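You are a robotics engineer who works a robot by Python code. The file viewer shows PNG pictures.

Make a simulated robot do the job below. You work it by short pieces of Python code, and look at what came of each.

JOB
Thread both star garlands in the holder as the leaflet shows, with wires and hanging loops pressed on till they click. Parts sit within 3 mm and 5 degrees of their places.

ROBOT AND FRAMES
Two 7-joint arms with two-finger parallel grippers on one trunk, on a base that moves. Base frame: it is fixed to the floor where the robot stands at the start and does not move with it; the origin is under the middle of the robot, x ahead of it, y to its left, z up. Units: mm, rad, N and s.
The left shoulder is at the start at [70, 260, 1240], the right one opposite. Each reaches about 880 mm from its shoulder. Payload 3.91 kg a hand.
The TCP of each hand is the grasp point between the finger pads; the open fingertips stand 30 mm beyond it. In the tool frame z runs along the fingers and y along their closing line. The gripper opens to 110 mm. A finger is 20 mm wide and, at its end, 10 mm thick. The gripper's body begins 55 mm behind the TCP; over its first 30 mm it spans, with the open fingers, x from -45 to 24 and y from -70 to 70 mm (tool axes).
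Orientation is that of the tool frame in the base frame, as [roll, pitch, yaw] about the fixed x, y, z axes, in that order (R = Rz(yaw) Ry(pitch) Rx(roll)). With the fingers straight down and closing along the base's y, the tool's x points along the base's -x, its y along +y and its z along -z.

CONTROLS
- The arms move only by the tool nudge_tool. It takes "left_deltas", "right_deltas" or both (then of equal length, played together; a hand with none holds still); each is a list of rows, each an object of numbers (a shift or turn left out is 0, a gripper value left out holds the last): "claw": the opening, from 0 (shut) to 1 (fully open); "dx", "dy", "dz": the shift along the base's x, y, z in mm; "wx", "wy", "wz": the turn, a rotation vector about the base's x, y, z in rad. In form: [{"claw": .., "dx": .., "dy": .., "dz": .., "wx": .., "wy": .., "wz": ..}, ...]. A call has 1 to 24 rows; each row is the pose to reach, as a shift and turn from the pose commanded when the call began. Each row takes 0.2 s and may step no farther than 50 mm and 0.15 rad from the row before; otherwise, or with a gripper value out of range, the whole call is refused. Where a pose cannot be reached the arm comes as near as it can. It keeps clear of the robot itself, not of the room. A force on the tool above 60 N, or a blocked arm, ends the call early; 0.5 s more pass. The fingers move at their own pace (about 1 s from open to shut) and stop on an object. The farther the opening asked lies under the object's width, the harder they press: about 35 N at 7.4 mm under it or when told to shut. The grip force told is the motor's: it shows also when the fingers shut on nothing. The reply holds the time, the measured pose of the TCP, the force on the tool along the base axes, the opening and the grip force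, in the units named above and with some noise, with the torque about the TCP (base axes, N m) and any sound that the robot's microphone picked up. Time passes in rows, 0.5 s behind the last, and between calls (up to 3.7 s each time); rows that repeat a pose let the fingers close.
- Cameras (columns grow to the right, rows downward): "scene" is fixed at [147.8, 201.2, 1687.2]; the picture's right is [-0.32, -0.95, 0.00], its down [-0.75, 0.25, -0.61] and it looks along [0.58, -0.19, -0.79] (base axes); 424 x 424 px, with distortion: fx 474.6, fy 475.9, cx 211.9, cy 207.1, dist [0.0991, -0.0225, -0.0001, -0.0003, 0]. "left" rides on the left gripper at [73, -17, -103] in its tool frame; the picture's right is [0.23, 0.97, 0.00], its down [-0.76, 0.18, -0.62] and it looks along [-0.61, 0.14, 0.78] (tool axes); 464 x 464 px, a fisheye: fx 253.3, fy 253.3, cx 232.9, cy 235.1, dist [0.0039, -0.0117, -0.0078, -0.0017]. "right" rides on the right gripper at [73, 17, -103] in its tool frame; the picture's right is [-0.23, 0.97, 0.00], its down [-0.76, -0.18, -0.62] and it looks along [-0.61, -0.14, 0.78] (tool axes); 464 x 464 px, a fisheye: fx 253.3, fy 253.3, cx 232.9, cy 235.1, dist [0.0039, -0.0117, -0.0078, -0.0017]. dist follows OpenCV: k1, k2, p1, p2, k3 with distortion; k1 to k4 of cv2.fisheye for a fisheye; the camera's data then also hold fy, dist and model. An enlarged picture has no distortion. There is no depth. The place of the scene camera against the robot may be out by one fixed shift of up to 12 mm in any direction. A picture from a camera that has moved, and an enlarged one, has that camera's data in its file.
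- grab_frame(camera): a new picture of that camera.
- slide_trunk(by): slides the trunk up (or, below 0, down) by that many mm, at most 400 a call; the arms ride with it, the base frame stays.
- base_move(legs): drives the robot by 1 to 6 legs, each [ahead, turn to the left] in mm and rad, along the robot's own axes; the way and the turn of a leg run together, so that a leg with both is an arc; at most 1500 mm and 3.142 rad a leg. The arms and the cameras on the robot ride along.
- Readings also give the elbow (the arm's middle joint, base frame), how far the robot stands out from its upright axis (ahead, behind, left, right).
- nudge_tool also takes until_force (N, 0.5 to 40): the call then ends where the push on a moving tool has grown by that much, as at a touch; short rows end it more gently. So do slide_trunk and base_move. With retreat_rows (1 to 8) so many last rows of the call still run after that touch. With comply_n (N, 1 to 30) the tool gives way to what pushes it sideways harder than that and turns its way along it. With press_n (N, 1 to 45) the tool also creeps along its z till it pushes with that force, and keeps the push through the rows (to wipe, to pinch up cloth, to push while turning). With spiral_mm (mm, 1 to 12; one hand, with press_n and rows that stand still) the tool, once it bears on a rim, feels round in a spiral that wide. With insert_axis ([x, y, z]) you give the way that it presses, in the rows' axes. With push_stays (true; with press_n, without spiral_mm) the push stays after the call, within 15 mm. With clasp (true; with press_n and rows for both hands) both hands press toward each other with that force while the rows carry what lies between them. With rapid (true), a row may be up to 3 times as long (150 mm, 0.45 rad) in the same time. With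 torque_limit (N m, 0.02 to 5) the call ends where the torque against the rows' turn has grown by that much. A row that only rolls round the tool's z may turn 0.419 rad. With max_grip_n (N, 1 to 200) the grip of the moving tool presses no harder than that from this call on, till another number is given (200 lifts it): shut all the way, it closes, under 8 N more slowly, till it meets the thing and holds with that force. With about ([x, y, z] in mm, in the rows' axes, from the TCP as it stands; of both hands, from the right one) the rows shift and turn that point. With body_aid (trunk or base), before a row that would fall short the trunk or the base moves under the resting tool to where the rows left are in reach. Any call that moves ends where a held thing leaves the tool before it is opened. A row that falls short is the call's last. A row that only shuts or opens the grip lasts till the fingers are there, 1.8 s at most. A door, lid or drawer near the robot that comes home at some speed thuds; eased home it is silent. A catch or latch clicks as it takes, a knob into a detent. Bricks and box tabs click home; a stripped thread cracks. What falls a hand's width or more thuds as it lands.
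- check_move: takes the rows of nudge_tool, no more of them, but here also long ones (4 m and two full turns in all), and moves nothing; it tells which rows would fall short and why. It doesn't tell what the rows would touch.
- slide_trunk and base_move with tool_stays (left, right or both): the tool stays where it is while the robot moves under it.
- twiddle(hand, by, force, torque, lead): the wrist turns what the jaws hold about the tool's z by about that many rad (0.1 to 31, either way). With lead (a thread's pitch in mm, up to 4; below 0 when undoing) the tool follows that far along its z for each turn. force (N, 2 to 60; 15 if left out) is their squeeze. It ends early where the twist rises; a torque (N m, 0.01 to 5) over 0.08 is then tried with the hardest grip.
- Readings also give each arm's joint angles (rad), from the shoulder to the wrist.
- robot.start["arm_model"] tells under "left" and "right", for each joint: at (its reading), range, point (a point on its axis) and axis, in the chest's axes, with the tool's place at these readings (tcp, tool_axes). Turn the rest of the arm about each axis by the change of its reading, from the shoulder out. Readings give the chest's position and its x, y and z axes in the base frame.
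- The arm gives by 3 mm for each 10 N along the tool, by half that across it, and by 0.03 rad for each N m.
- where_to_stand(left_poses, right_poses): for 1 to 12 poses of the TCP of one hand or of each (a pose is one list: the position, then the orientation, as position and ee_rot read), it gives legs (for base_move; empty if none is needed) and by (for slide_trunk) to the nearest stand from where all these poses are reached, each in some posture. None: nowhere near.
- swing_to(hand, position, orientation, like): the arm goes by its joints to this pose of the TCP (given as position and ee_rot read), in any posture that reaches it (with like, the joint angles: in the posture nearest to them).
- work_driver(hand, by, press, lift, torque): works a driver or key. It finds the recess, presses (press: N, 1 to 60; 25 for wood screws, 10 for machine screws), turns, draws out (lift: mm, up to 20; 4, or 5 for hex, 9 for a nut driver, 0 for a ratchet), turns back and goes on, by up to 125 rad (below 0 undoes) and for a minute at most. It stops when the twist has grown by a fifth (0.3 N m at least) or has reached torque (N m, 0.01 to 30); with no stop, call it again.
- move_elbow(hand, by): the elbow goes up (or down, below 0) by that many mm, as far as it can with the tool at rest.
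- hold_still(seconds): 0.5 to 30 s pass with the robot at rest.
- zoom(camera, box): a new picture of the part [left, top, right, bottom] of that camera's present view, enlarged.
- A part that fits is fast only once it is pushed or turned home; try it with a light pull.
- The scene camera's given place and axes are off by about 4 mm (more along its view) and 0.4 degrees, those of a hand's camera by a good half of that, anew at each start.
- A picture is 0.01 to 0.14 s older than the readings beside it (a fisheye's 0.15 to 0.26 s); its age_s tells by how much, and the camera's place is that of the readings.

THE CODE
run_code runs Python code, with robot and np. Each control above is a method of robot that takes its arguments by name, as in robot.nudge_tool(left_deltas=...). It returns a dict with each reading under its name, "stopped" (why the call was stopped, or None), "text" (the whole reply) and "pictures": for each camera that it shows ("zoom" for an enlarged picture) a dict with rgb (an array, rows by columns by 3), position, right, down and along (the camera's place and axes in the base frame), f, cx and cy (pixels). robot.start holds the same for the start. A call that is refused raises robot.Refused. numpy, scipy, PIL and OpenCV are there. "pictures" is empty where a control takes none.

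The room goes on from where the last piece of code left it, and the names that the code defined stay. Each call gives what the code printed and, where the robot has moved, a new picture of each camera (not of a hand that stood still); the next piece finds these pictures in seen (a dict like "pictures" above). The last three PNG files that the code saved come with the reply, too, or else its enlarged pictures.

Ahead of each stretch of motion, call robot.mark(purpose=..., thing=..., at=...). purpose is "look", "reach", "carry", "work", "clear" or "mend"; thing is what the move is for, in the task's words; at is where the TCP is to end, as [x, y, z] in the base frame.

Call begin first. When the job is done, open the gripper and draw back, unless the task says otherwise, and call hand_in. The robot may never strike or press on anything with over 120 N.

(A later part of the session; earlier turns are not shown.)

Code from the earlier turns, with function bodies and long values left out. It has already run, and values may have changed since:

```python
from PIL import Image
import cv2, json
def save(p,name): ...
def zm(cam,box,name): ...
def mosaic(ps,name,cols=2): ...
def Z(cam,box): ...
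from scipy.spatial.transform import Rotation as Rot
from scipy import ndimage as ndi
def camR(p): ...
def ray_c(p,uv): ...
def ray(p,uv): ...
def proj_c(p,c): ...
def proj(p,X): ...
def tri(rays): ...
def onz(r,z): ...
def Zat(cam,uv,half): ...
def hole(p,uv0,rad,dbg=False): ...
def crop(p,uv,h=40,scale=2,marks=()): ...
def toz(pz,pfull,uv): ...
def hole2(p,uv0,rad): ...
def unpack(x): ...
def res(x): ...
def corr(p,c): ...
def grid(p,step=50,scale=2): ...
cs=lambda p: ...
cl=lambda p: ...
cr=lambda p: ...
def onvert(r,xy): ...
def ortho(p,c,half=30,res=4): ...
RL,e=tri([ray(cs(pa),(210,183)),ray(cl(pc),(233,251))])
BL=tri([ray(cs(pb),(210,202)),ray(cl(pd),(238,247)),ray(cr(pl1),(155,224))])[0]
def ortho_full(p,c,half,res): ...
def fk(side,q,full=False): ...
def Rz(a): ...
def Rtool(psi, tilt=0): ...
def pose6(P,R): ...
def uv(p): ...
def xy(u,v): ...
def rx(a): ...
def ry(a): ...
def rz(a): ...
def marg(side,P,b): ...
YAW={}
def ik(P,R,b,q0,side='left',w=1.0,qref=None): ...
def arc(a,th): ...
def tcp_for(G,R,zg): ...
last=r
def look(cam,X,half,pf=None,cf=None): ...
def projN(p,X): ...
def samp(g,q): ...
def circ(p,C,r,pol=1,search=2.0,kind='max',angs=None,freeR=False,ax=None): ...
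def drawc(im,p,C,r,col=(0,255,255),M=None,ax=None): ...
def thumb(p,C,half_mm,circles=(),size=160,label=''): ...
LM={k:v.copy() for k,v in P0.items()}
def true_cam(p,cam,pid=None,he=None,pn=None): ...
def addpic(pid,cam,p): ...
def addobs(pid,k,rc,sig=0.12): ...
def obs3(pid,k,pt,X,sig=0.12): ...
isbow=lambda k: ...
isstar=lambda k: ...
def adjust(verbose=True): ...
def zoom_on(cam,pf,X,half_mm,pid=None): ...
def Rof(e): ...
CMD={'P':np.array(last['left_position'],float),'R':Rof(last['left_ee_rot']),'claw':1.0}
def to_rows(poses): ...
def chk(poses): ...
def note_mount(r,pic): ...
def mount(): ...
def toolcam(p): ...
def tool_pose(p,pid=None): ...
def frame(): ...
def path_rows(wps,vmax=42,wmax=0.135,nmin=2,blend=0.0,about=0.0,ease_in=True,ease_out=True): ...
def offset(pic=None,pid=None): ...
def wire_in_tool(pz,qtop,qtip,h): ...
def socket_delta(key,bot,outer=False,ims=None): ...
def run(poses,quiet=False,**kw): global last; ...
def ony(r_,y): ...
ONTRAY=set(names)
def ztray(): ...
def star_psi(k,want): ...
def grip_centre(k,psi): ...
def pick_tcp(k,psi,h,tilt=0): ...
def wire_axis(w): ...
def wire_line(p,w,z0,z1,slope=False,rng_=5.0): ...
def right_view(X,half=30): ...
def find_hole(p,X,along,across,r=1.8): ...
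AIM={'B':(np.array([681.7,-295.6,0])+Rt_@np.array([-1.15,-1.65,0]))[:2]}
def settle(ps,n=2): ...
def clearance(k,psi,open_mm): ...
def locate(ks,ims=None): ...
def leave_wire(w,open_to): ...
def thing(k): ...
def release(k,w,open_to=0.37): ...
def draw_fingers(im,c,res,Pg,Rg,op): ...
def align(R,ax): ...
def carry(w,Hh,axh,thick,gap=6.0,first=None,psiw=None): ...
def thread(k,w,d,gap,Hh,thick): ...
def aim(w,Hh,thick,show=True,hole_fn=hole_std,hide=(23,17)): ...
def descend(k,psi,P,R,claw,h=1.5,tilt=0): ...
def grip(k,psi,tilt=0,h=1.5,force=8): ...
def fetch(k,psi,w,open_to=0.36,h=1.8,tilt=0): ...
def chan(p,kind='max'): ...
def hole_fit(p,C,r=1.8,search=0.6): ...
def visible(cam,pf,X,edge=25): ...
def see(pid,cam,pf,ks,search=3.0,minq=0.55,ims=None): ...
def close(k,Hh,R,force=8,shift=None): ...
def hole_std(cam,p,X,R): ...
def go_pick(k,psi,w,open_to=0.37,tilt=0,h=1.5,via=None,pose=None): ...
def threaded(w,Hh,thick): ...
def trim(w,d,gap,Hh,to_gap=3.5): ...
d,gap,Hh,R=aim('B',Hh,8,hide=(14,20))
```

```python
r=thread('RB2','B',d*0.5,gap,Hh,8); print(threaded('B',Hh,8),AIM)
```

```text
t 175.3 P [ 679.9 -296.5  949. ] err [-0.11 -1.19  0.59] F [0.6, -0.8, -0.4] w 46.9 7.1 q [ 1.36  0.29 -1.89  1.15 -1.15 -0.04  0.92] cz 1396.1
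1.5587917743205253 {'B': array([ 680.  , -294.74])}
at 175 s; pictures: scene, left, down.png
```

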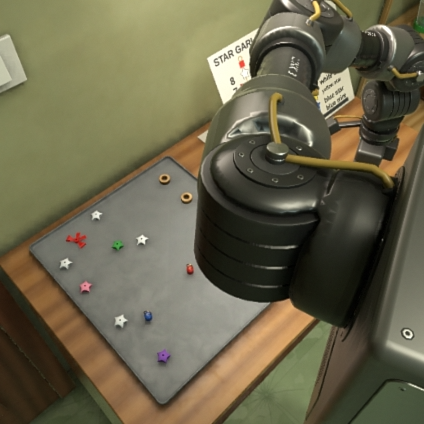

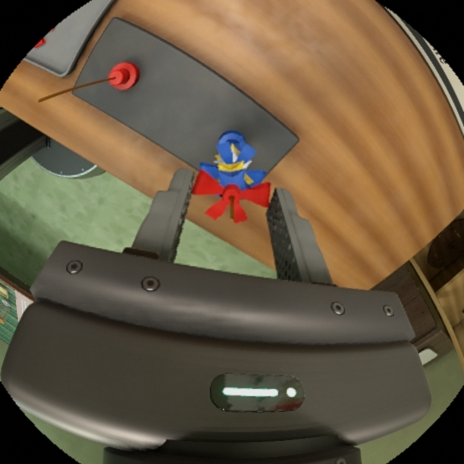

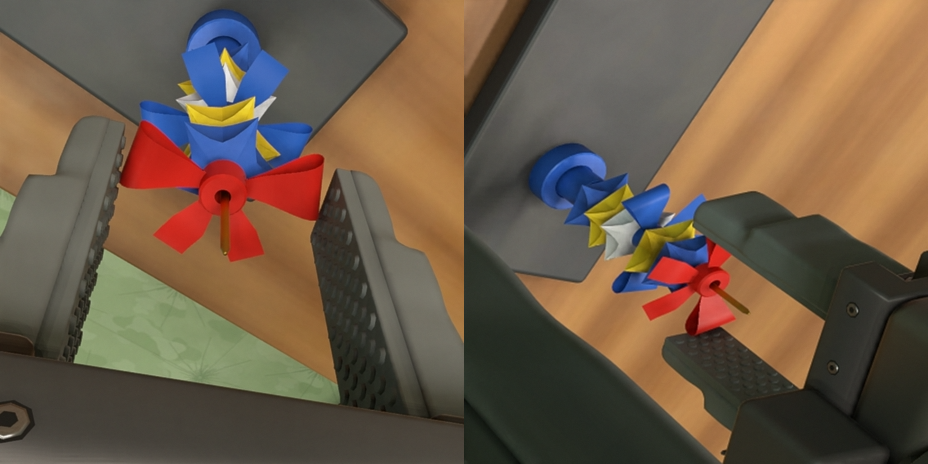

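```python
release('RB2','B',0.54); k='W3'; psi=star_psi(k,-130); Hh,axh=fetch(k,psi,'B',h=1.5)
def hide_for(Hh): return (14,17) if Hh[1]<0 else (22,17)
if Hh is not None and abs(last['left_grip_width']-25.7)<0.8:
    r=carry('B',Hh,axh,12,gap=7); d,gap,Hh,R=aim('B',Hh,12,hide=hide_for(Hh))
```

```text
t 175.9 P [ 680.1 -296.5  948.7] err [ 0.09 -1.19  0.29] F [-0.5, -0.2, 0.4] w 59.8 0.0 q [ 1.36  0.29 -1.89  1.15 -1.15 -0.04  0.92] cz 1396.1
W3 psi -121.9 clear [(72.8, 'P2'), (78.8, 'V')]
t 180.3 P [578.2 255.3 852.7] err [-0.27 -0.55  1.  ] F [1.0, -0.2, -1.3] w 39.6 0.0 q [ 0.74  1.45 -2.12  1.91 -0.21 -0.43  0.33] cz 1397.7
left27 {'P2': 0.04, 'W3': 0.05, 'W4': 0.02} noise [ 1.5   0.63 -0.    0.27 -1.24 -0.29]
t 181.9 P [579.5 256.4 837.1] err [ 0.6  -0.48  1.48] F [0.0, 0.3, 0.2] w 39.6 0.0 q [ 0.71  1.41 -2.13  1.85 -0.17 -0.39  0.34] cz 1397.7
left28 {'P2': 0.03, 'W3': 0.0, 'W4': 0.03} noise [ 0.52  0.12 -1.42  1.46  0.68 -0.43]
left over (tool) [-0.89 -0.51 -0.39] hole [-0.81 -1.93 19.13]
t 183.4 P [580.  256.7 837.4] err [ 1.1  -0.18  1.78] F [-0.2, -0.1, 0.1] w 25.6 9.4 q [ 0.71  1.41 -2.13  1.85 -0.17 -0.39  0.34] cz 1397.7
in hand [-1.29 -1.74 19.13] 0.65
t 187.9 P [ 682.8 -295.5  982.5] err [ 0.58 -0.68 -2.27] F [-0.6, 0.8, -0.2] w 25.3 8.7 q [ 1.42  0.31 -1.87  1.21 -1.2  -0.02  0.95] cz 1397.3
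aim [-0.81 -0.91] gap 4.9 Hh [-1.26 -1.77 19.13] ['left wire 0.40 off -0.1 slope 0.000 len 12 hole 1.00', 'right wire 0.77 off -0.2 slope 0.000 len 9 hole 1.00']
at 188 s; pictures: scene, left, a.png, grip.png, aim.png
```

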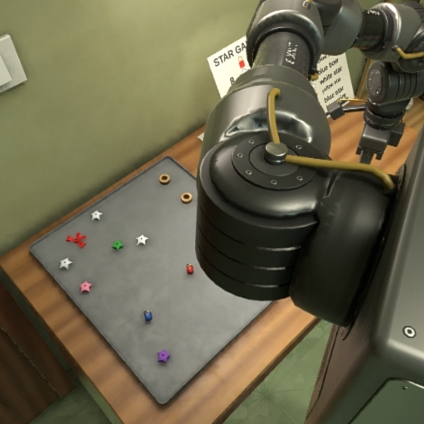

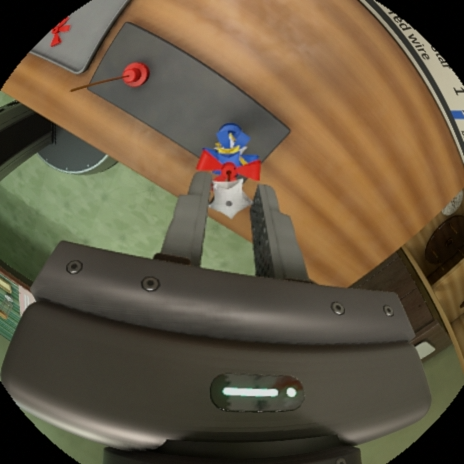

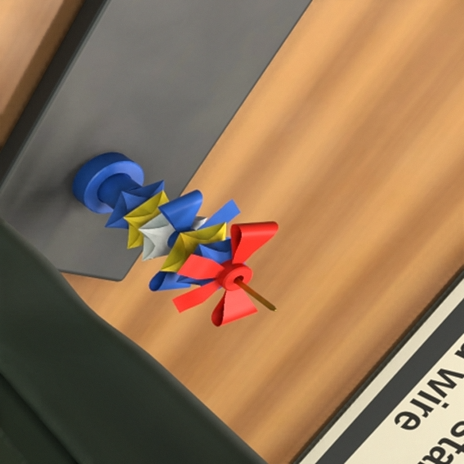

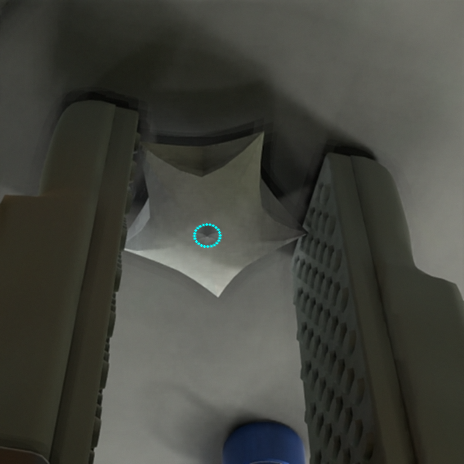

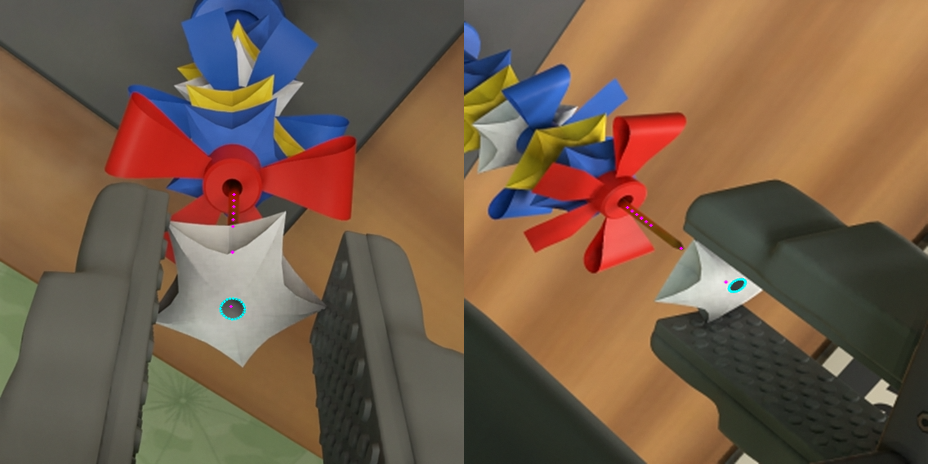

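```python
r=thread('W3','B',d*0.8,gap,Hh,12); print(threaded('B',Hh,12),AIM)
sc0=lambda p:true_cam(p,'scene')
pa=sc0(Z('scene',[175,255,205,285])); pb=sc0(Z('scene',[133,300,163,330]))
ims=[]
for k_,p,X in (('RL',pa,RL),('BL',pb,BL)):
    X=onz(ray(p,(210,183) if k_=='RL' else (210,202)),ztray()+16); LM[k_]=X; print(k_,X)
    im=cv2.resize(p['rgb'],None,fx=1.2,fy=1.2); M=np.array([[1.2,0,0.1],[0,1.2,0.1]])
    for z,r_ in ((0,7),(12,7),(16,3)): drawc(im,p,np.array([*X[:2],ztray()+z]),r_,M=M)
    ims.append(im)
mosaic(ims,'a.png')
```

```text
t 190.4 P [ 681.3 -296.1  958.5] err [-0.14 -0.53 -0.08] F [-1.6, 0.9, -0.1] w 25.3 9.1 q [ 1.38  0.29 -1.88  1.15 -1.17 -0.02  0.92] cz 1397.3
4.351281483062621 {'B': array([ 679.68, -295.08])}
RL [641.79  94.53 821.2 ]
BL [569.04 202.26 821.2 ]
at 190 s; pictures: scene, left, down.png, a.png
```

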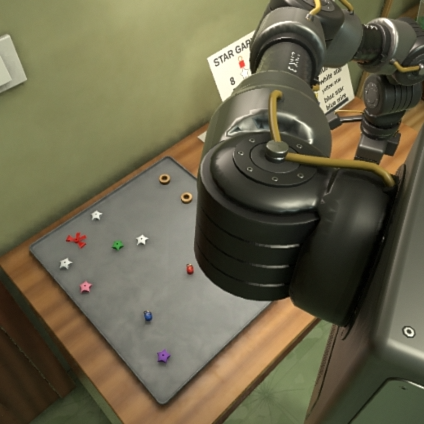

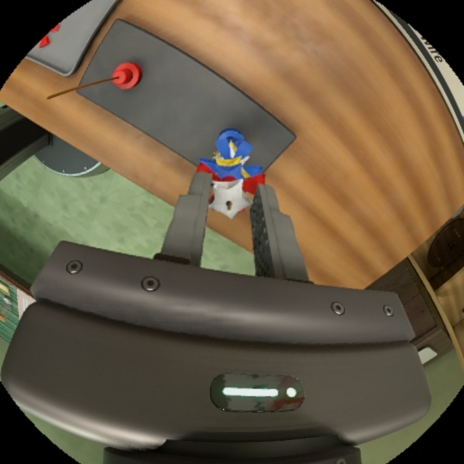

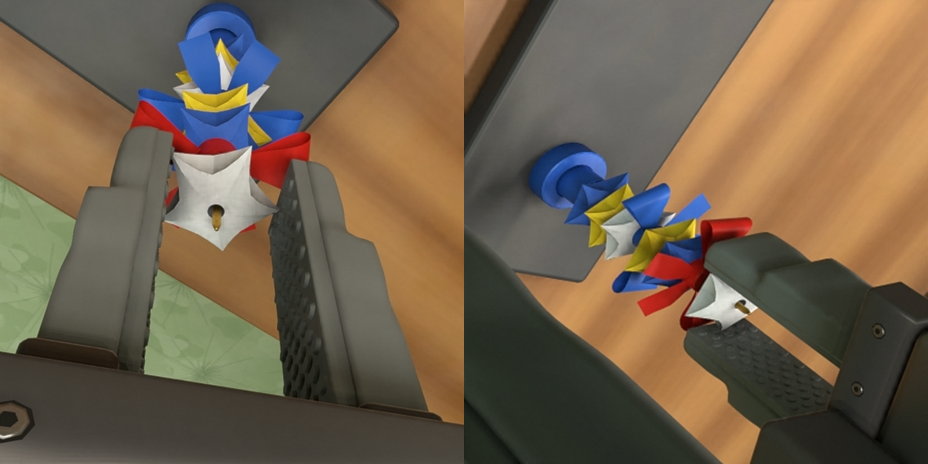

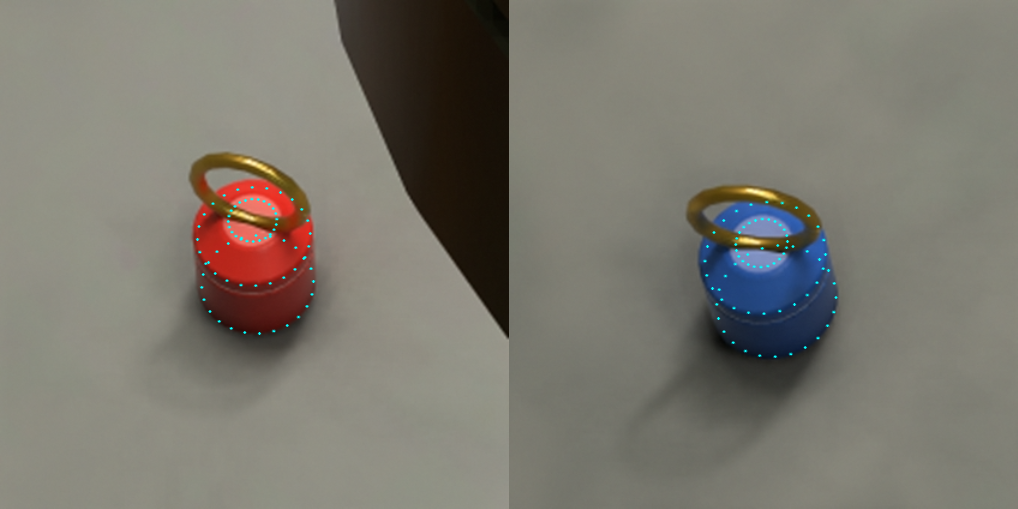

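```python
def ring_az(p,a,b):
    A=onz(ray(p,np.array(a)/1.2),ztray()+23); B=onz(ray(p,np.array(b)/1.2),ztray()+23); return np.degrees(np.arctan2(*(B-A)[1::-1])),np.linalg.norm(B-A),(A+B)/2
print(ring_az(pa,(190,172),(311,213)),ring_az(pb,(687-509,212),(823-509,226)))
YAW['RL']=ring_az(pa,(190,172),(311,213))[0]; YAW['BL']=ring_az(pb,(687-509,212),(823-509,226))[0]
release('W3','B')
k='BL'; psi=YAW[k]+180*round((-130-YAW[k])/180); 
Rg=Rtool(psi); Pg=np.array([*LM[k][:2],ztray()+2.5+30])
r=go_pick(k,psi,'B',open_to=0.3,pose=(Pg+[0,0,5],Rg))
P,R,pf,pid=locate(sorted(ONTRAY)); print(Pg-P)
p=zoom_on('left',pf,LM[k],28,pid); im=cv2.resize(p['rgb'],None,fx=2,fy=2); M=np.array([[2,0,0.5],[0,2,0.5]])
for z,r_ in ((0,7.3),(12.5,7.3),(16,3.5)): drawc(im,p,np.array([*LM[k][:2],ztray()+z]),r_,M=M)
Image.fromarray(im).save('b.png')
pC=right_view(LM['BP']+[0,0,50],70); Image.fromarray(grid(pC)).save('a.png')
```

```text
(np.float64(-129.46589168479014), np.float64(16.13773407093161), array([641.57,  94.51, 828.2 ])) (np.float64(-114.69286255238981), np.float64(15.936323167749439), array([568.72, 202.26, 828.2 ]))
t 191.2 P [ 681.5 -296.3  958. ] err [ 0.06 -0.73 -0.58] F [0.5, -0.2, -0.1] w 40.3 0.0 q [ 1.38  0.29 -1.88  1.15 -1.17 -0.02  0.92] cz 1397.3
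BL psi -114.7 clear [(40.9, 'V'), (91.8, 'RL')]
t 195.9 P [569.3 201.7 860.3] err [ 0.26 -0.56  2.6 ] F [0.3, 0.1, -0.4] w 34.4 0.1 q [ 0.82  1.37 -2.12  1.99 -0.34 -0.54  0.58] cz 1399.8
left29 {'V': 0.03, 'W4': 0.02} noise [ 1.13 -0.57 -1.32 -0.08 -1.86 -1.54]
[  0.42   0.4  -20.14]
at 196 s; pictures: scene, left, b.png, a.png
```

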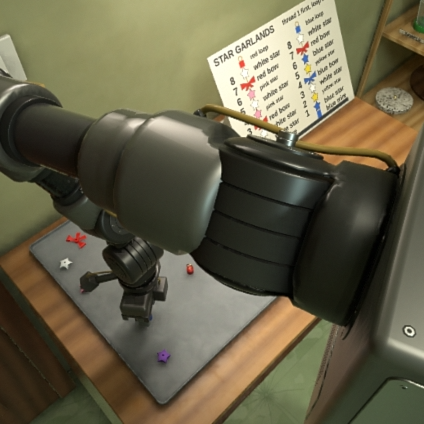

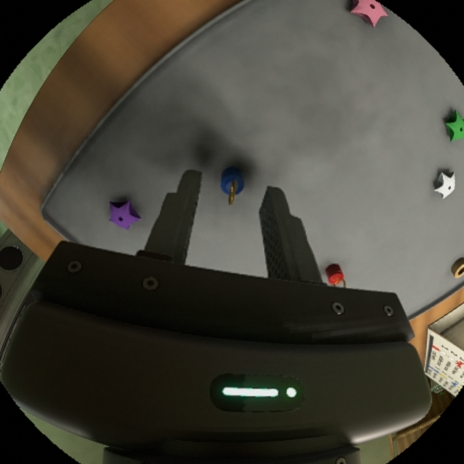

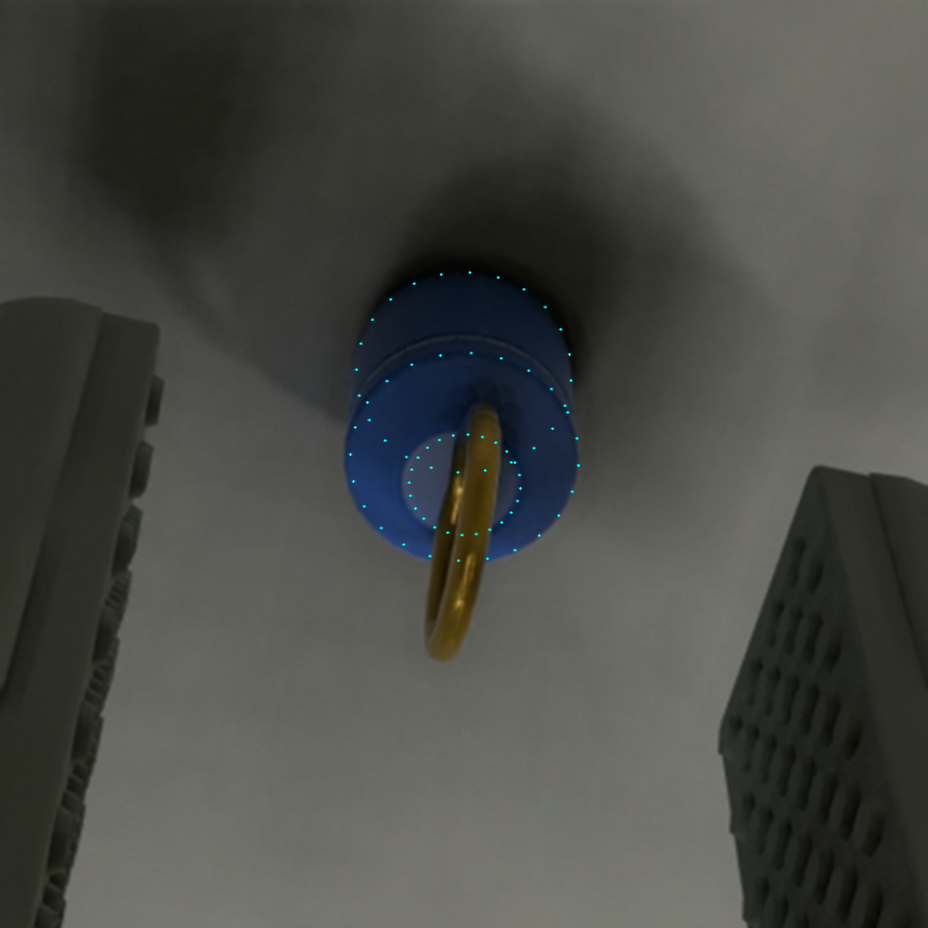

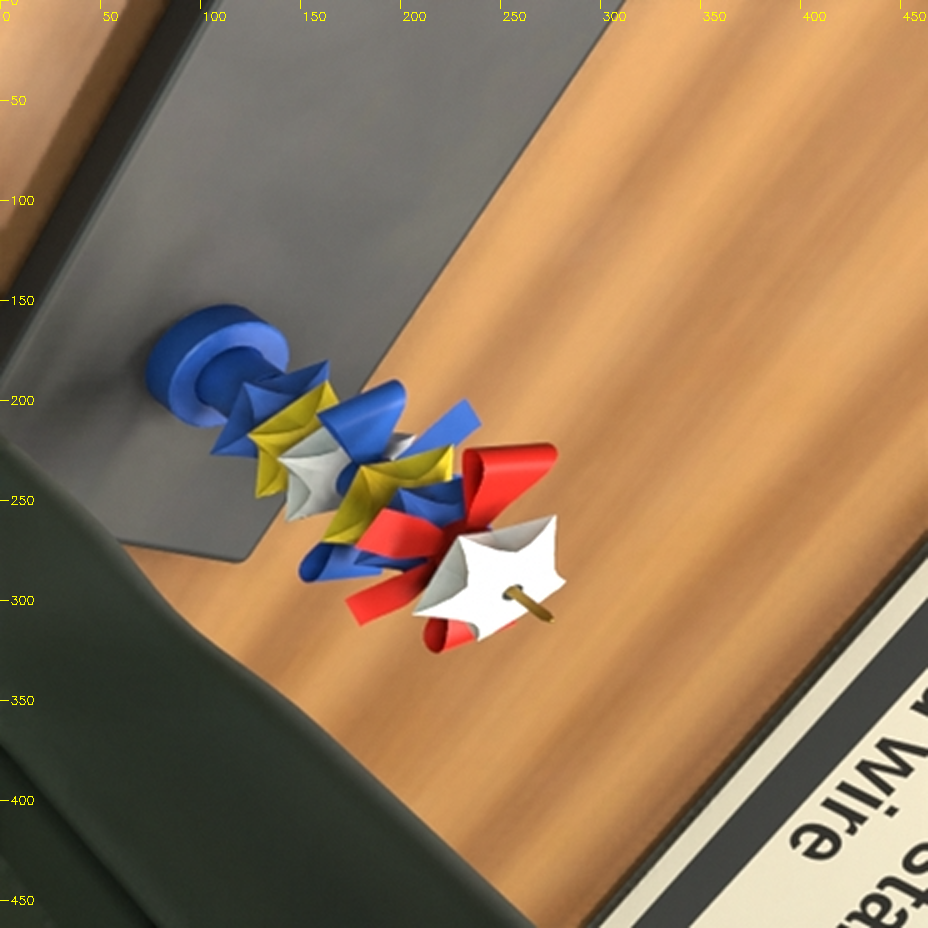

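```python
def descend_to(Pg,Rg,P,R,claw):
    dW=Rot.from_matrix(Rg@R.T).as_rotvec(); Rn=Rot.from_rotvec(dW).as_matrix()@CMD['R']; Pn=CMD['P']+(Pg-P); z=-Rg[:,2]; D=np.dot(CMD['P']-Pn,z)
    return run([(Pn+z*D*a+(CMD['P']-Pn-z*D)*b,Rn,claw) for a,b in ((0.85,0.4),(0.56,0),(0.27,0),(0.06,0),(0,0),(0,0),(0,0))],until_force=4)
def cap_edges(p,Bc,A,rad=7.5):
    """outline points of the cap (foot centre Bc, axes A with z up) and their outward directions"""
    v=A.T@(p['position']-Bc); a0=np.arctan2(v[1],v[0]); pts=[]; nr=[]
    u=lambda a:A@np.array([np.cos(a),np.sin(a),0])
    for a in a0+np.radians(np.arange(-80,81,5)): pts.append(Bc+(rad-0.1)*u(a)+A[:,2]*0.1); nr.append(u(a))
    for a in a0+np.radians(np.r_[np.arange(95,160,4),np.arange(200,266,4)]): pts.append(Bc+(rad-0.1)*u(a)+A[:,2]*12.4); nr.append(u(a))
    for s in (-1,1):
        for z in np.arange(1,12,0.8): pts.append(Bc+rad*u(a0+s*np.pi/2)+A[:,2]*z); nr.append(u(a0+s*np.pi/2))
    return np.array(pts),np.array(nr)
def cap_fit(p,Bc,A,col,rx=2.5,ry=2.5,E=None):
    a=ndi.gaussian_filter(p['rgb'].astype(float),(0.7,0.7,0)); s=a.sum(2)+30
    g=(a[...,2]-a[...,0])/s if col=='B' else (a[...,0]-1.6*a[...,1])/s
    pts,nr=cap_edges(p,Bc,A); mmpx=(camR(p).T@(Bc-p['position']))[2]/p['f']; dl=max(0.25,mmpx*1.1); E=A[:,:2].T if E is None else E; O=np.zeros(3)
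    for (ra,rb),st in (((rx,ry),0.2),((0.3,0.3),0.03)):
        G=np.stack(np.meshgrid(np.arange(-ra,ra+1e-6,st),np.arange(-rb,rb+1e-6,st)),-1).reshape(-1,2); Os=O+G@E
        e=samp(g,projN(p,pts[None]+Os[:,None]-dl*nr))-samp(g,projN(p,pts[None]+Os[:,None]+dl*nr)); sc=np.clip(e,0,0.25).mean(1); i=np.argmax(sc); O=Os[i]
    im=p['rgb'].copy()
    for q,ee in zip(projN(p,pts+O),e[i]): cv2.circle(im,(int(round(q[0]*4)),int(round(q[1]*4))),3,(0,255,255) if ee>0.04 else (255,0,255),-1,cv2.LINE_AA,2)
    return Bc+O,sc[i],im
Bc,sc,im=cap_fit(p,np.array([*LM[k][:2],ztray()]),np.eye(3),'B'); print(Bc,sc)
Pg=np.array([*Bc[:2],ztray()+2.5+30]); r=descend_to(Pg,Rg,P,R,0.3)
P,R,pf,pid=locate(sorted(ONTRAY)); p=zoom_on('left',pf,LM[k],24,pid); Bc,sc,im=cap_fit(p,Bc,np.eye(3),'B'); Fh=R.T@(Bc-P); print('foot in tool',Fh,sc); Image.fromarray(im).save('a.png')
```

```text
[568.83 202.22 805.2 ] 0.18032864751516636
t 198.0 P [568.2 202.  836.7] err [-1.05 -0.62 -0.86] F [-1.0, 0.3, 0.5] w 34.3 0.1 q [ 0.77  1.33 -2.12  1.92 -0.27 -0.51  0.56] cz 1399.8
left30 {'V': 0.02} noise [ 1.29  0.31 -1.66  0.43 -0.78  0.14]
foot in tool [ 0.3  -0.04 29.99] 0.16733605974757423
at 198 s; pictures: scene, left, a.png
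```

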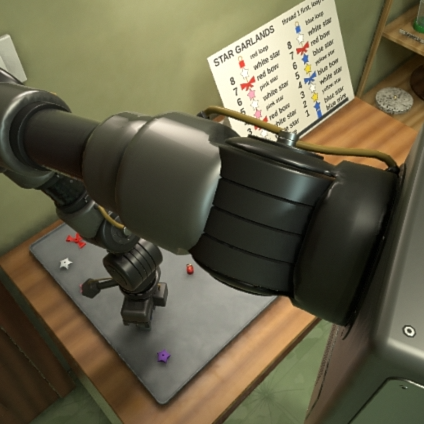

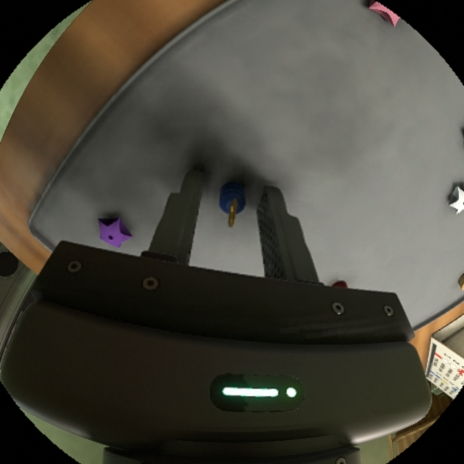

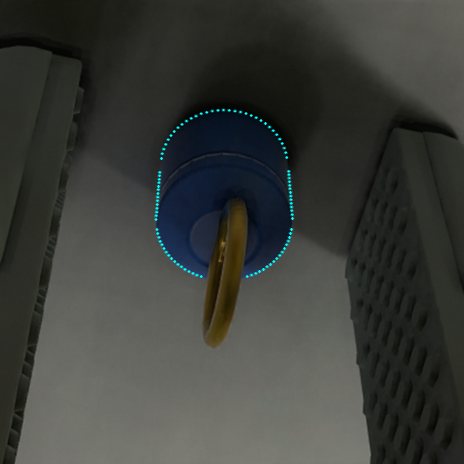

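```python
robot.mark(purpose='carry',thing='blue loop',at=[float(v) for v in LM['BTs']+[0,0,22]])
Pn=CMD['P']+[0,0,2.3]
r=run([(Pn,CMD['R'],0.3),(Pn,CMD['R'],0.0)],max_grip_n=40)
P,R,pf,pid=locate(sorted(ONTRAY)); Fz=(R.T@(Bc-P))[2]; print(R.T@(Bc-P))
pz=Z('left',[195,160,275,240]); tc=toolcam(pz); At=np.diag([1.,-1,-1])
Fh,sc,im=cap_fit(tc,np.array([0,-0.35,Fz]),At,'B',2.5,0.6); print(Fh,sc); axh=R.T@np.array([0,0,1.])
LM.pop('BL'); Image.fromarray(cv2.resize(im,None,fx=2,fy=2)).save('a.png')
```

```text
t 198.9 P [568.7 202.  839.3] err [-0.55 -0.62 -0.56] F [-0.2, -0.2, 0.4] w 13.6 35.5 q [ 0.78  1.33 -2.12  1.93 -0.27 -0.51  0.56] cz 1399.8
left31 {'V': 0.01} noise [ 0.72 -0.3  -0.3  -0.05 -0.41  0.31]
[-0.63 -0.6  34.19]
[-0.73 -0.38 34.19] 0.08372228226698882
at 199 s; pictures: scene, left, a.png
```

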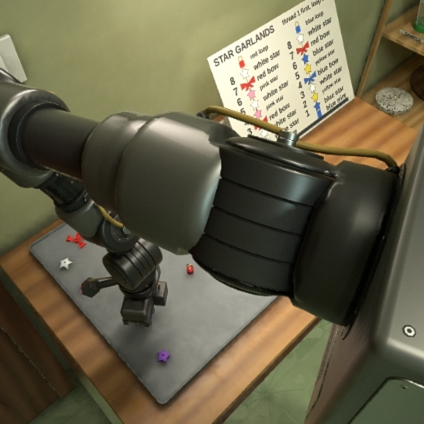

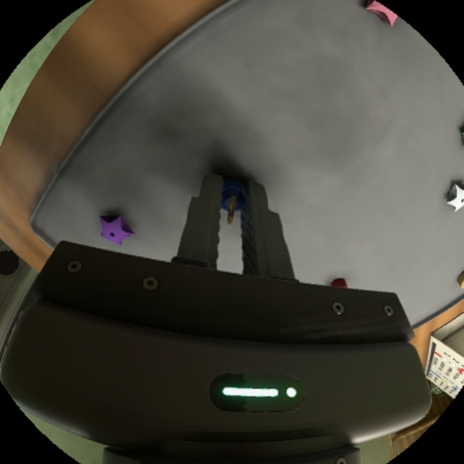

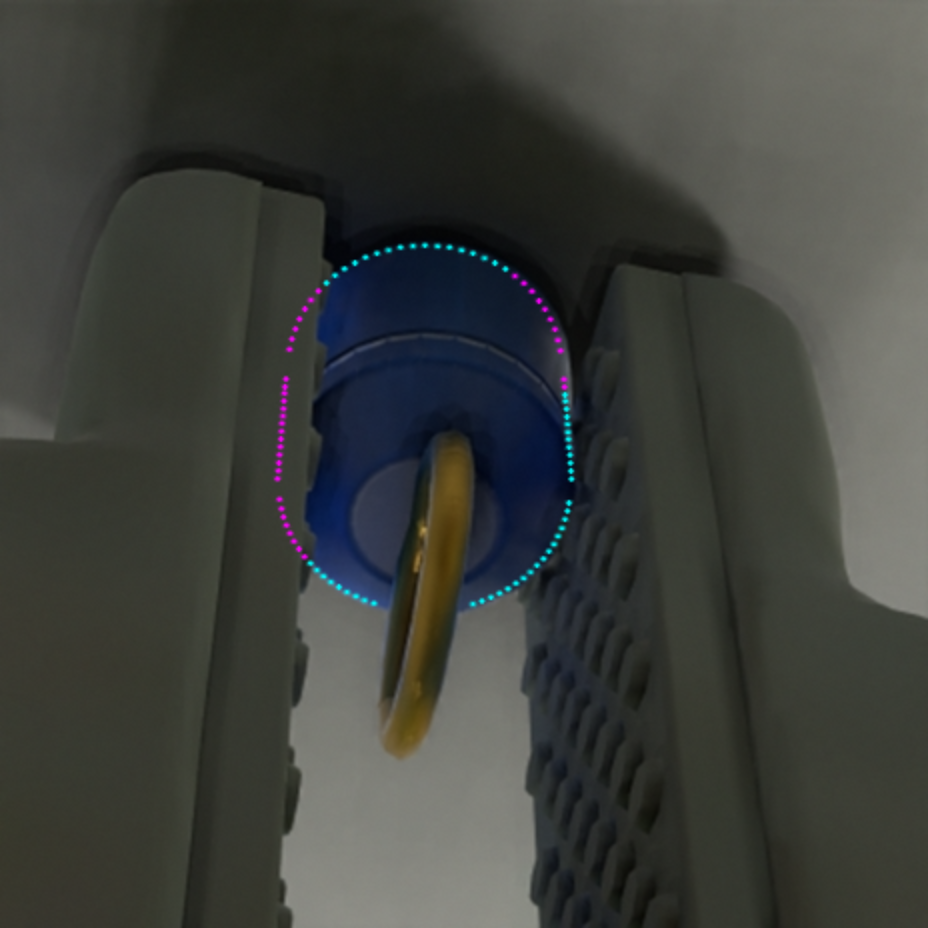

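```python
Fh=np.array([-0.25,-0.45,33.3])
capims={}
def cap_fn(col):
    def f(cam,p,X,R):
        if cam=='left': E=np.array([R[:,0],R[:,1]]); C,sc,im=cap_fit(p,X,np.eye(3),col,2.4,0.8,E)
        else:
            e=X-p['position']; e[2]=0; e/=np.linalg.norm(e); E=np.array([e,[-e[1],e[0],0]]); C,sc,im=cap_fit(p,X,np.eye(3),col,6,5,E)
        q=projN(p,C+[0,0,3]).astype(int); h=110 if cam=='left' else 58
        capims[cam]=cv2.resize(np.pad(im,((h,h),(h,h),(0,0)))[q[1]:q[1]+2*h,q[0]:q[0]+2*h],(464,464),interpolation=cv2.INTER_CUBIC)
        return C,sc
    return f
r=carry('B',Fh,axh,0,gap=9,psiw=-150)
d,gap,Fh,R=aim('B',Fh,0,hole_fn=cap_fn('B'),hide=(15,10)); mosaic([capims['left'],capims['right']],'a.png')
```

```text
t 203.2 P [ 680.6 -296.8  988.2] err [ 0.3  -1.6  -0.74] F [-0.1, -0.3, 0.2] w 13.6 34.9 q [ 1.45  0.32 -1.9   1.25 -1.18 -0.    0.64] cz 1397.7
aim [-0.32  0.23] gap 7.6 Hh [-0.25 -0.48 33.3 ] ['left wire 0.50 off -2.0 slope 0.000 len 3 hole 0.14', 'right wire 0.89 off -0.3 slope 0.000 len 5 hole 0.10']
at 203 s; pictures: scene, left, aim.png, a.png
```

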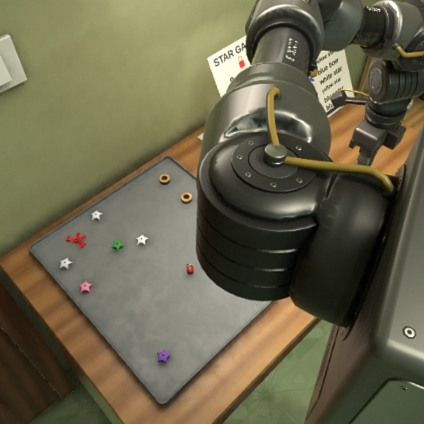

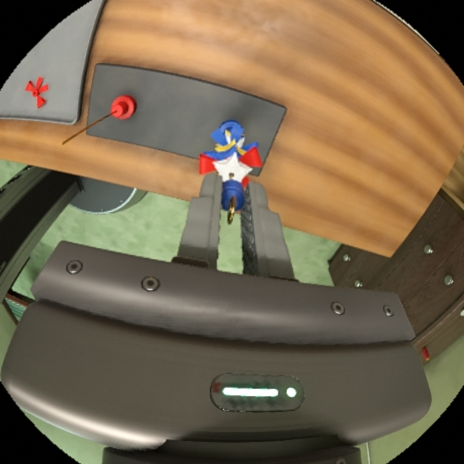

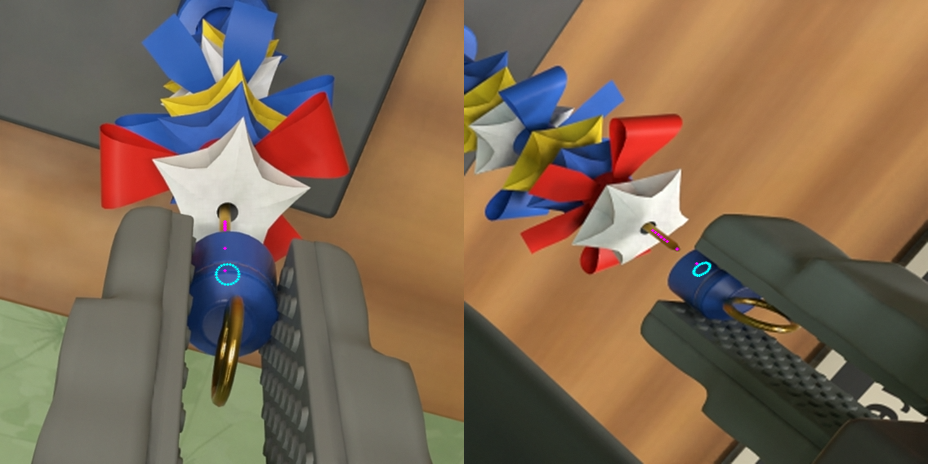

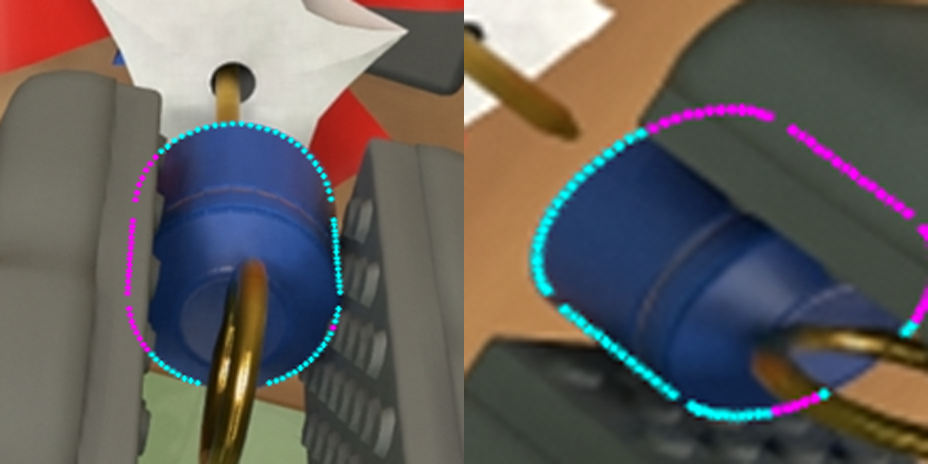

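```python
robot.mark(purpose='work',thing='blue loop',at=[float(v) for v in CMD['P']-[0,0,gap+11]])
P0_=CMD['P']+[d[0]*0.7,d[1]*0.7,0]; Rn=CMD['R']; zs0=P0_[2]
r=run([(P0_-[0,0,z],Rn,0) for z in (1.5,4,6,7.5,9,10.5,12,13.5,15,16.5,18,19,20,21)],until_force=3)
print('went',zs0-CMD['P'][2]); pA=Z('left',[185,140,285,240]); pB=right_view(LM['BTs'],30); mosaic([pA,pB],'a.png'); print(threaded('B',Fh,0))
```

```text
t 206.5 P [ 680.6 -296.3  971.7] err [ 0.52 -1.26  3.76] F [-0.2, 0.2, 0.8] w 13.6 35.1 q [ 1.42  0.31 -1.9   1.21 -1.16 -0.01  0.62] cz 1397.6
    ["stopped in row 14 (left hand): the force on the tool changed by as much as was asked; the commanded pose now lies on the row's line, as far along as the tool got"]
went 17.24459368943849
3.8436160384354707
at 206 s; pictures: scene, left, a.png
```

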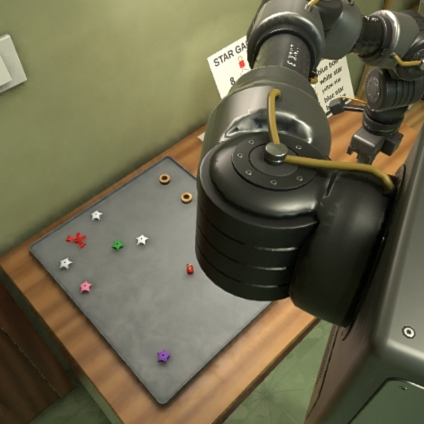

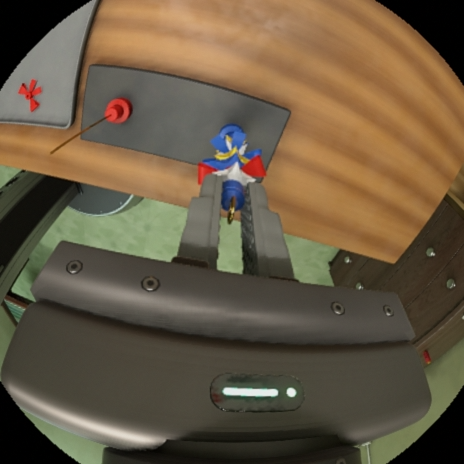

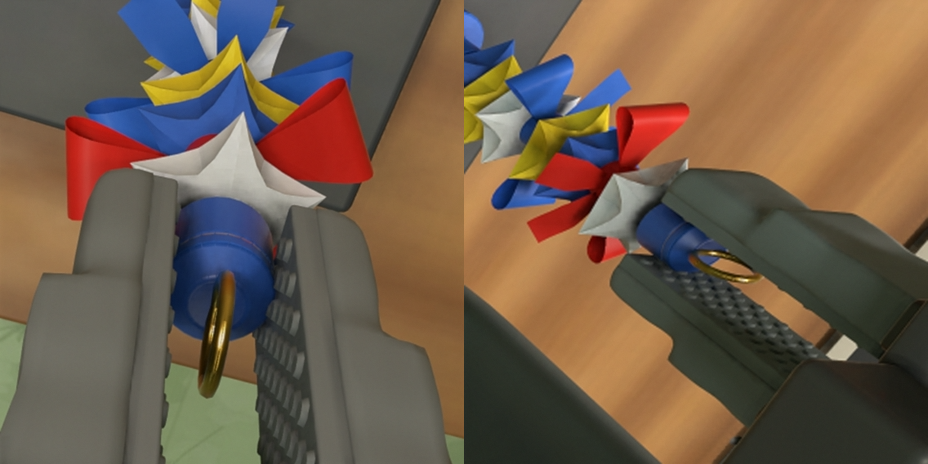

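```python
P0_=CMD['P'].copy()
r=run([(P0_-[0,0,z],Rn,0) for z in np.arange(1,12,1.1)],until_force=13)
pA=Z('left',[185,140,285,240]); pB=right_view(LM['BTs'],30); mosaic([pA,pB],'a.png'); print(threaded('B',Fh,0))
```

```text
t 208.7 P [ 679.4 -296.4  970.9] err [-0.68 -1.36 10.1 ] F [0.1, -0.1, 3.0] w 13.6 34.8 q [ 1.41  0.3  -1.9   1.2  -1.16 -0.01  0.61] cz 1397.5
    ['heard: snap', "stopped in row 9 (left hand): the force on the tool changed by as much as was asked; the commanded pose now lies on the row's line, as far along as the tool got"]
2.3536393939807567
at 209 s; pictures: scene, a.png
```

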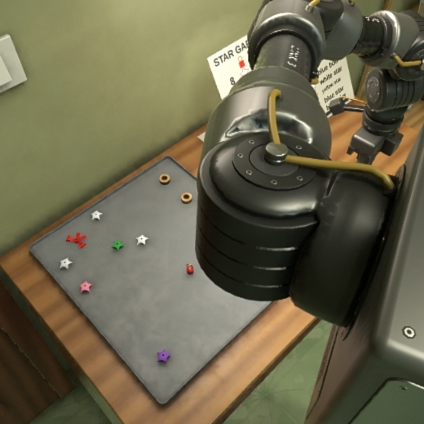

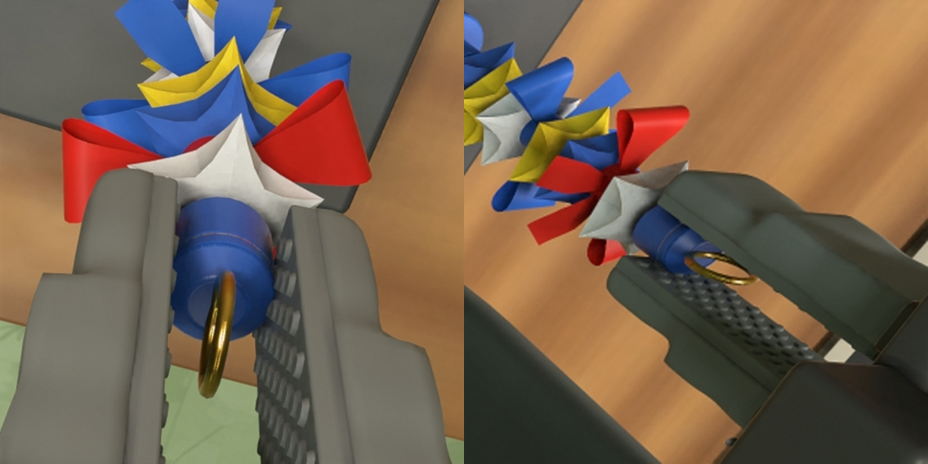

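```python
Pb_=CMD['P'].copy()
r=run([(Pb_+[0,0,z],Rn,0) for z in np.arange(0.5,5.1,0.38)],until_force=3.3)
pB2=right_view(LM['BTs'],30); mosaic([pB,pB2],'a.png'); print(threaded('B',Fh,0))
```

```text
t 211.0 P [ 678.7 -296.4  971.8] err [-1.38 -1.36 -4.16] F [-0.4, -0.7, 1.9] w 13.6 34.5 q [ 1.41  0.31 -1.9   1.21 -1.16 -0.02  0.62] cz 1397.7
    ['heard: pop', "stopped in row 9 (left hand): the force on the tool changed by as much as was asked; the commanded pose now lies on the row's line, as far along as the tool got"]
3.395888655419526
at 211 s; pictures: scene, a.png
```

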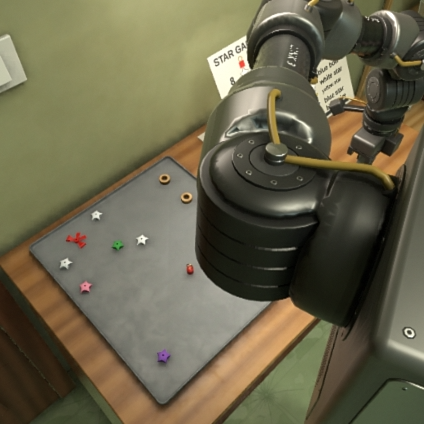

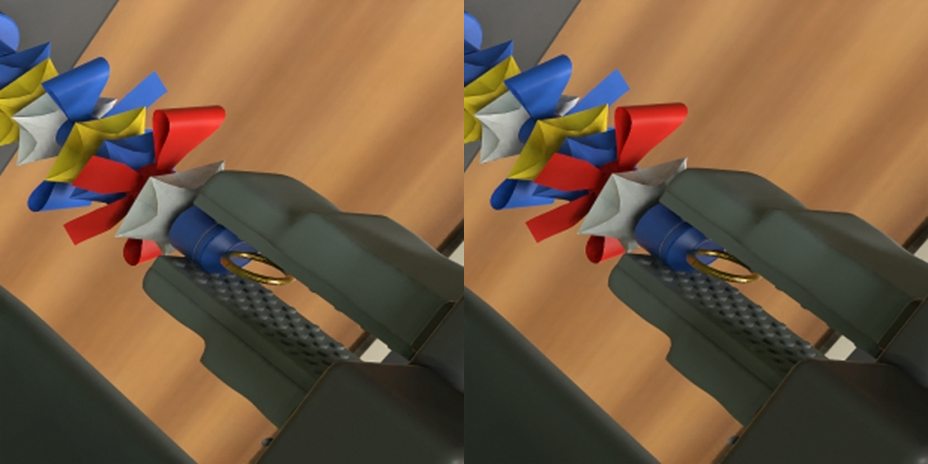

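```python
robot.mark(purpose='mend',thing='blue loop',at=[float(v) for v in Pb_])
Pb_=CMD['P'].copy()
r=run([(Pb_+[0,0,z],Rn,0) for z in (2,6,11,16,19,18,16.5,16,16,16)],until_force=6)
d,gap,Fh,R=aim('B',Fh,0,hole_fn=cap_fn('B'),hide=(15,10)); mosaic([capims['left'],capims['right']],'a.png')
```

```text
t 213.1 P [ 679.7 -296.   987.6] err [-0.38 -0.96 -0.2 ] F [0.0, 0.8, -0.1] w 13.6 35.4 q [ 1.44  0.32 -1.89  1.24 -1.19 -0.01  0.63] cz 1397.7
aim [-0.58 -1.32] gap 8.1 Hh [-0.31 -0.48 33.3 ] ['left wire 0.34 off 0.5 slope 0.000 len 3 hole 0.14', 'right wire 0.87 off -0.6 slope 0.000 len 5 hole 0.10']
at 213 s; pictures: scene, left, aim.png, a.png
```

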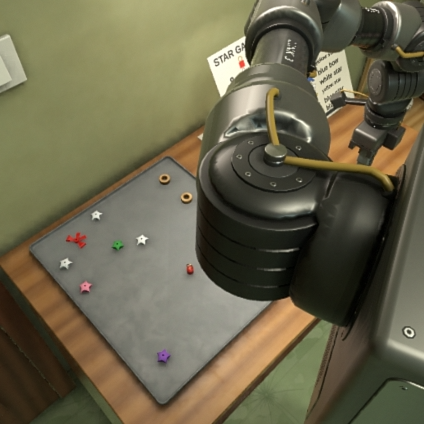

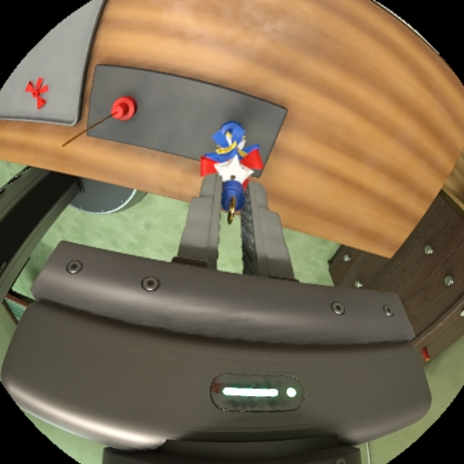

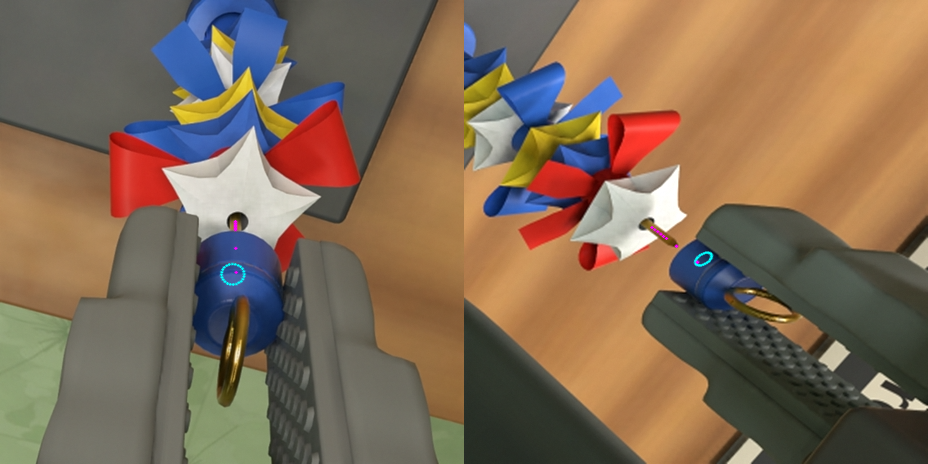

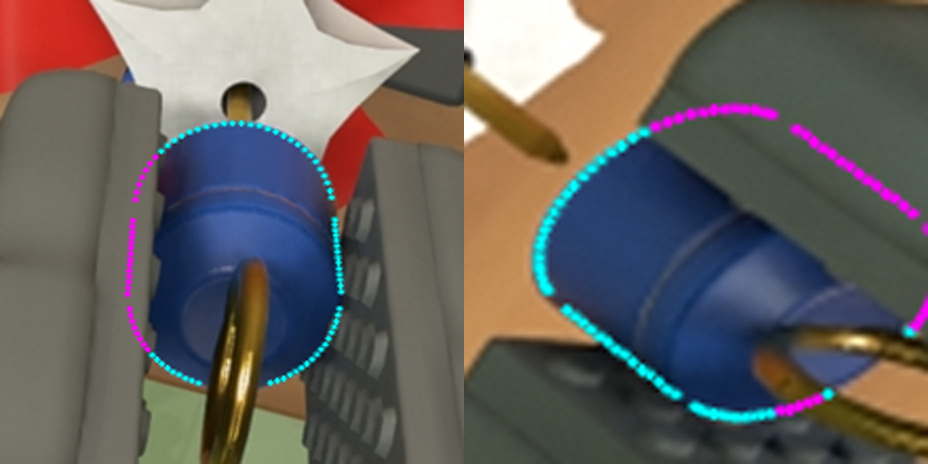

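```python
robot.mark(purpose='work',thing='blue loop',at=[float(v) for v in Pb_])
P0_=CMD['P']+[d[0]*0.6,d[1]*0.6,0]; Rn=CMD['R']; zs0=P0_[2]
r=run([(P0_-[0,0,z],Rn,0) for z in (1.5,4,6,7.5,9,10.5,12.5,14.5)],until_force=3.5)
if not r['stopped']:
    r=run([(P0_-[0,0,z],Rn,0) for z in np.arange(16,30,1.25)],until_force=15)
print('went',zs0-CMD['P'][2]); pA=Z('left',[185,140,285,240]); pB=right_view(LM['BTs'],30); mosaic([pA,pB],'a.png'); print(threaded('B',Fh,0))
```

```text
t 215.0 P [ 679.4 -296.6  973.5] err [-0.33 -0.77  0.2 ] F [0.6, -0.2, 0.6] w 13.6 34.8 q [ 1.41  0.31 -1.89  1.22 -1.17 -0.02  0.62] cz 1397.7
t 217.1 P [ 679.9 -296.7  970.3] err [ 0.17 -0.87 12.25] F [0.1, -0.1, 2.3] w 13.6 34.9 q [ 1.41  0.3  -1.89  1.2  -1.17 -0.02  0.61] cz 1397.5
    ['heard: snap', "stopped in row 8 (left hand): the force on the tool changed by as much as was asked; the commanded pose now lies on the row's line, as far along as the tool got"]
went 17.5
1.6265968254244854
at 217 s; pictures: scene, left, a.png
```

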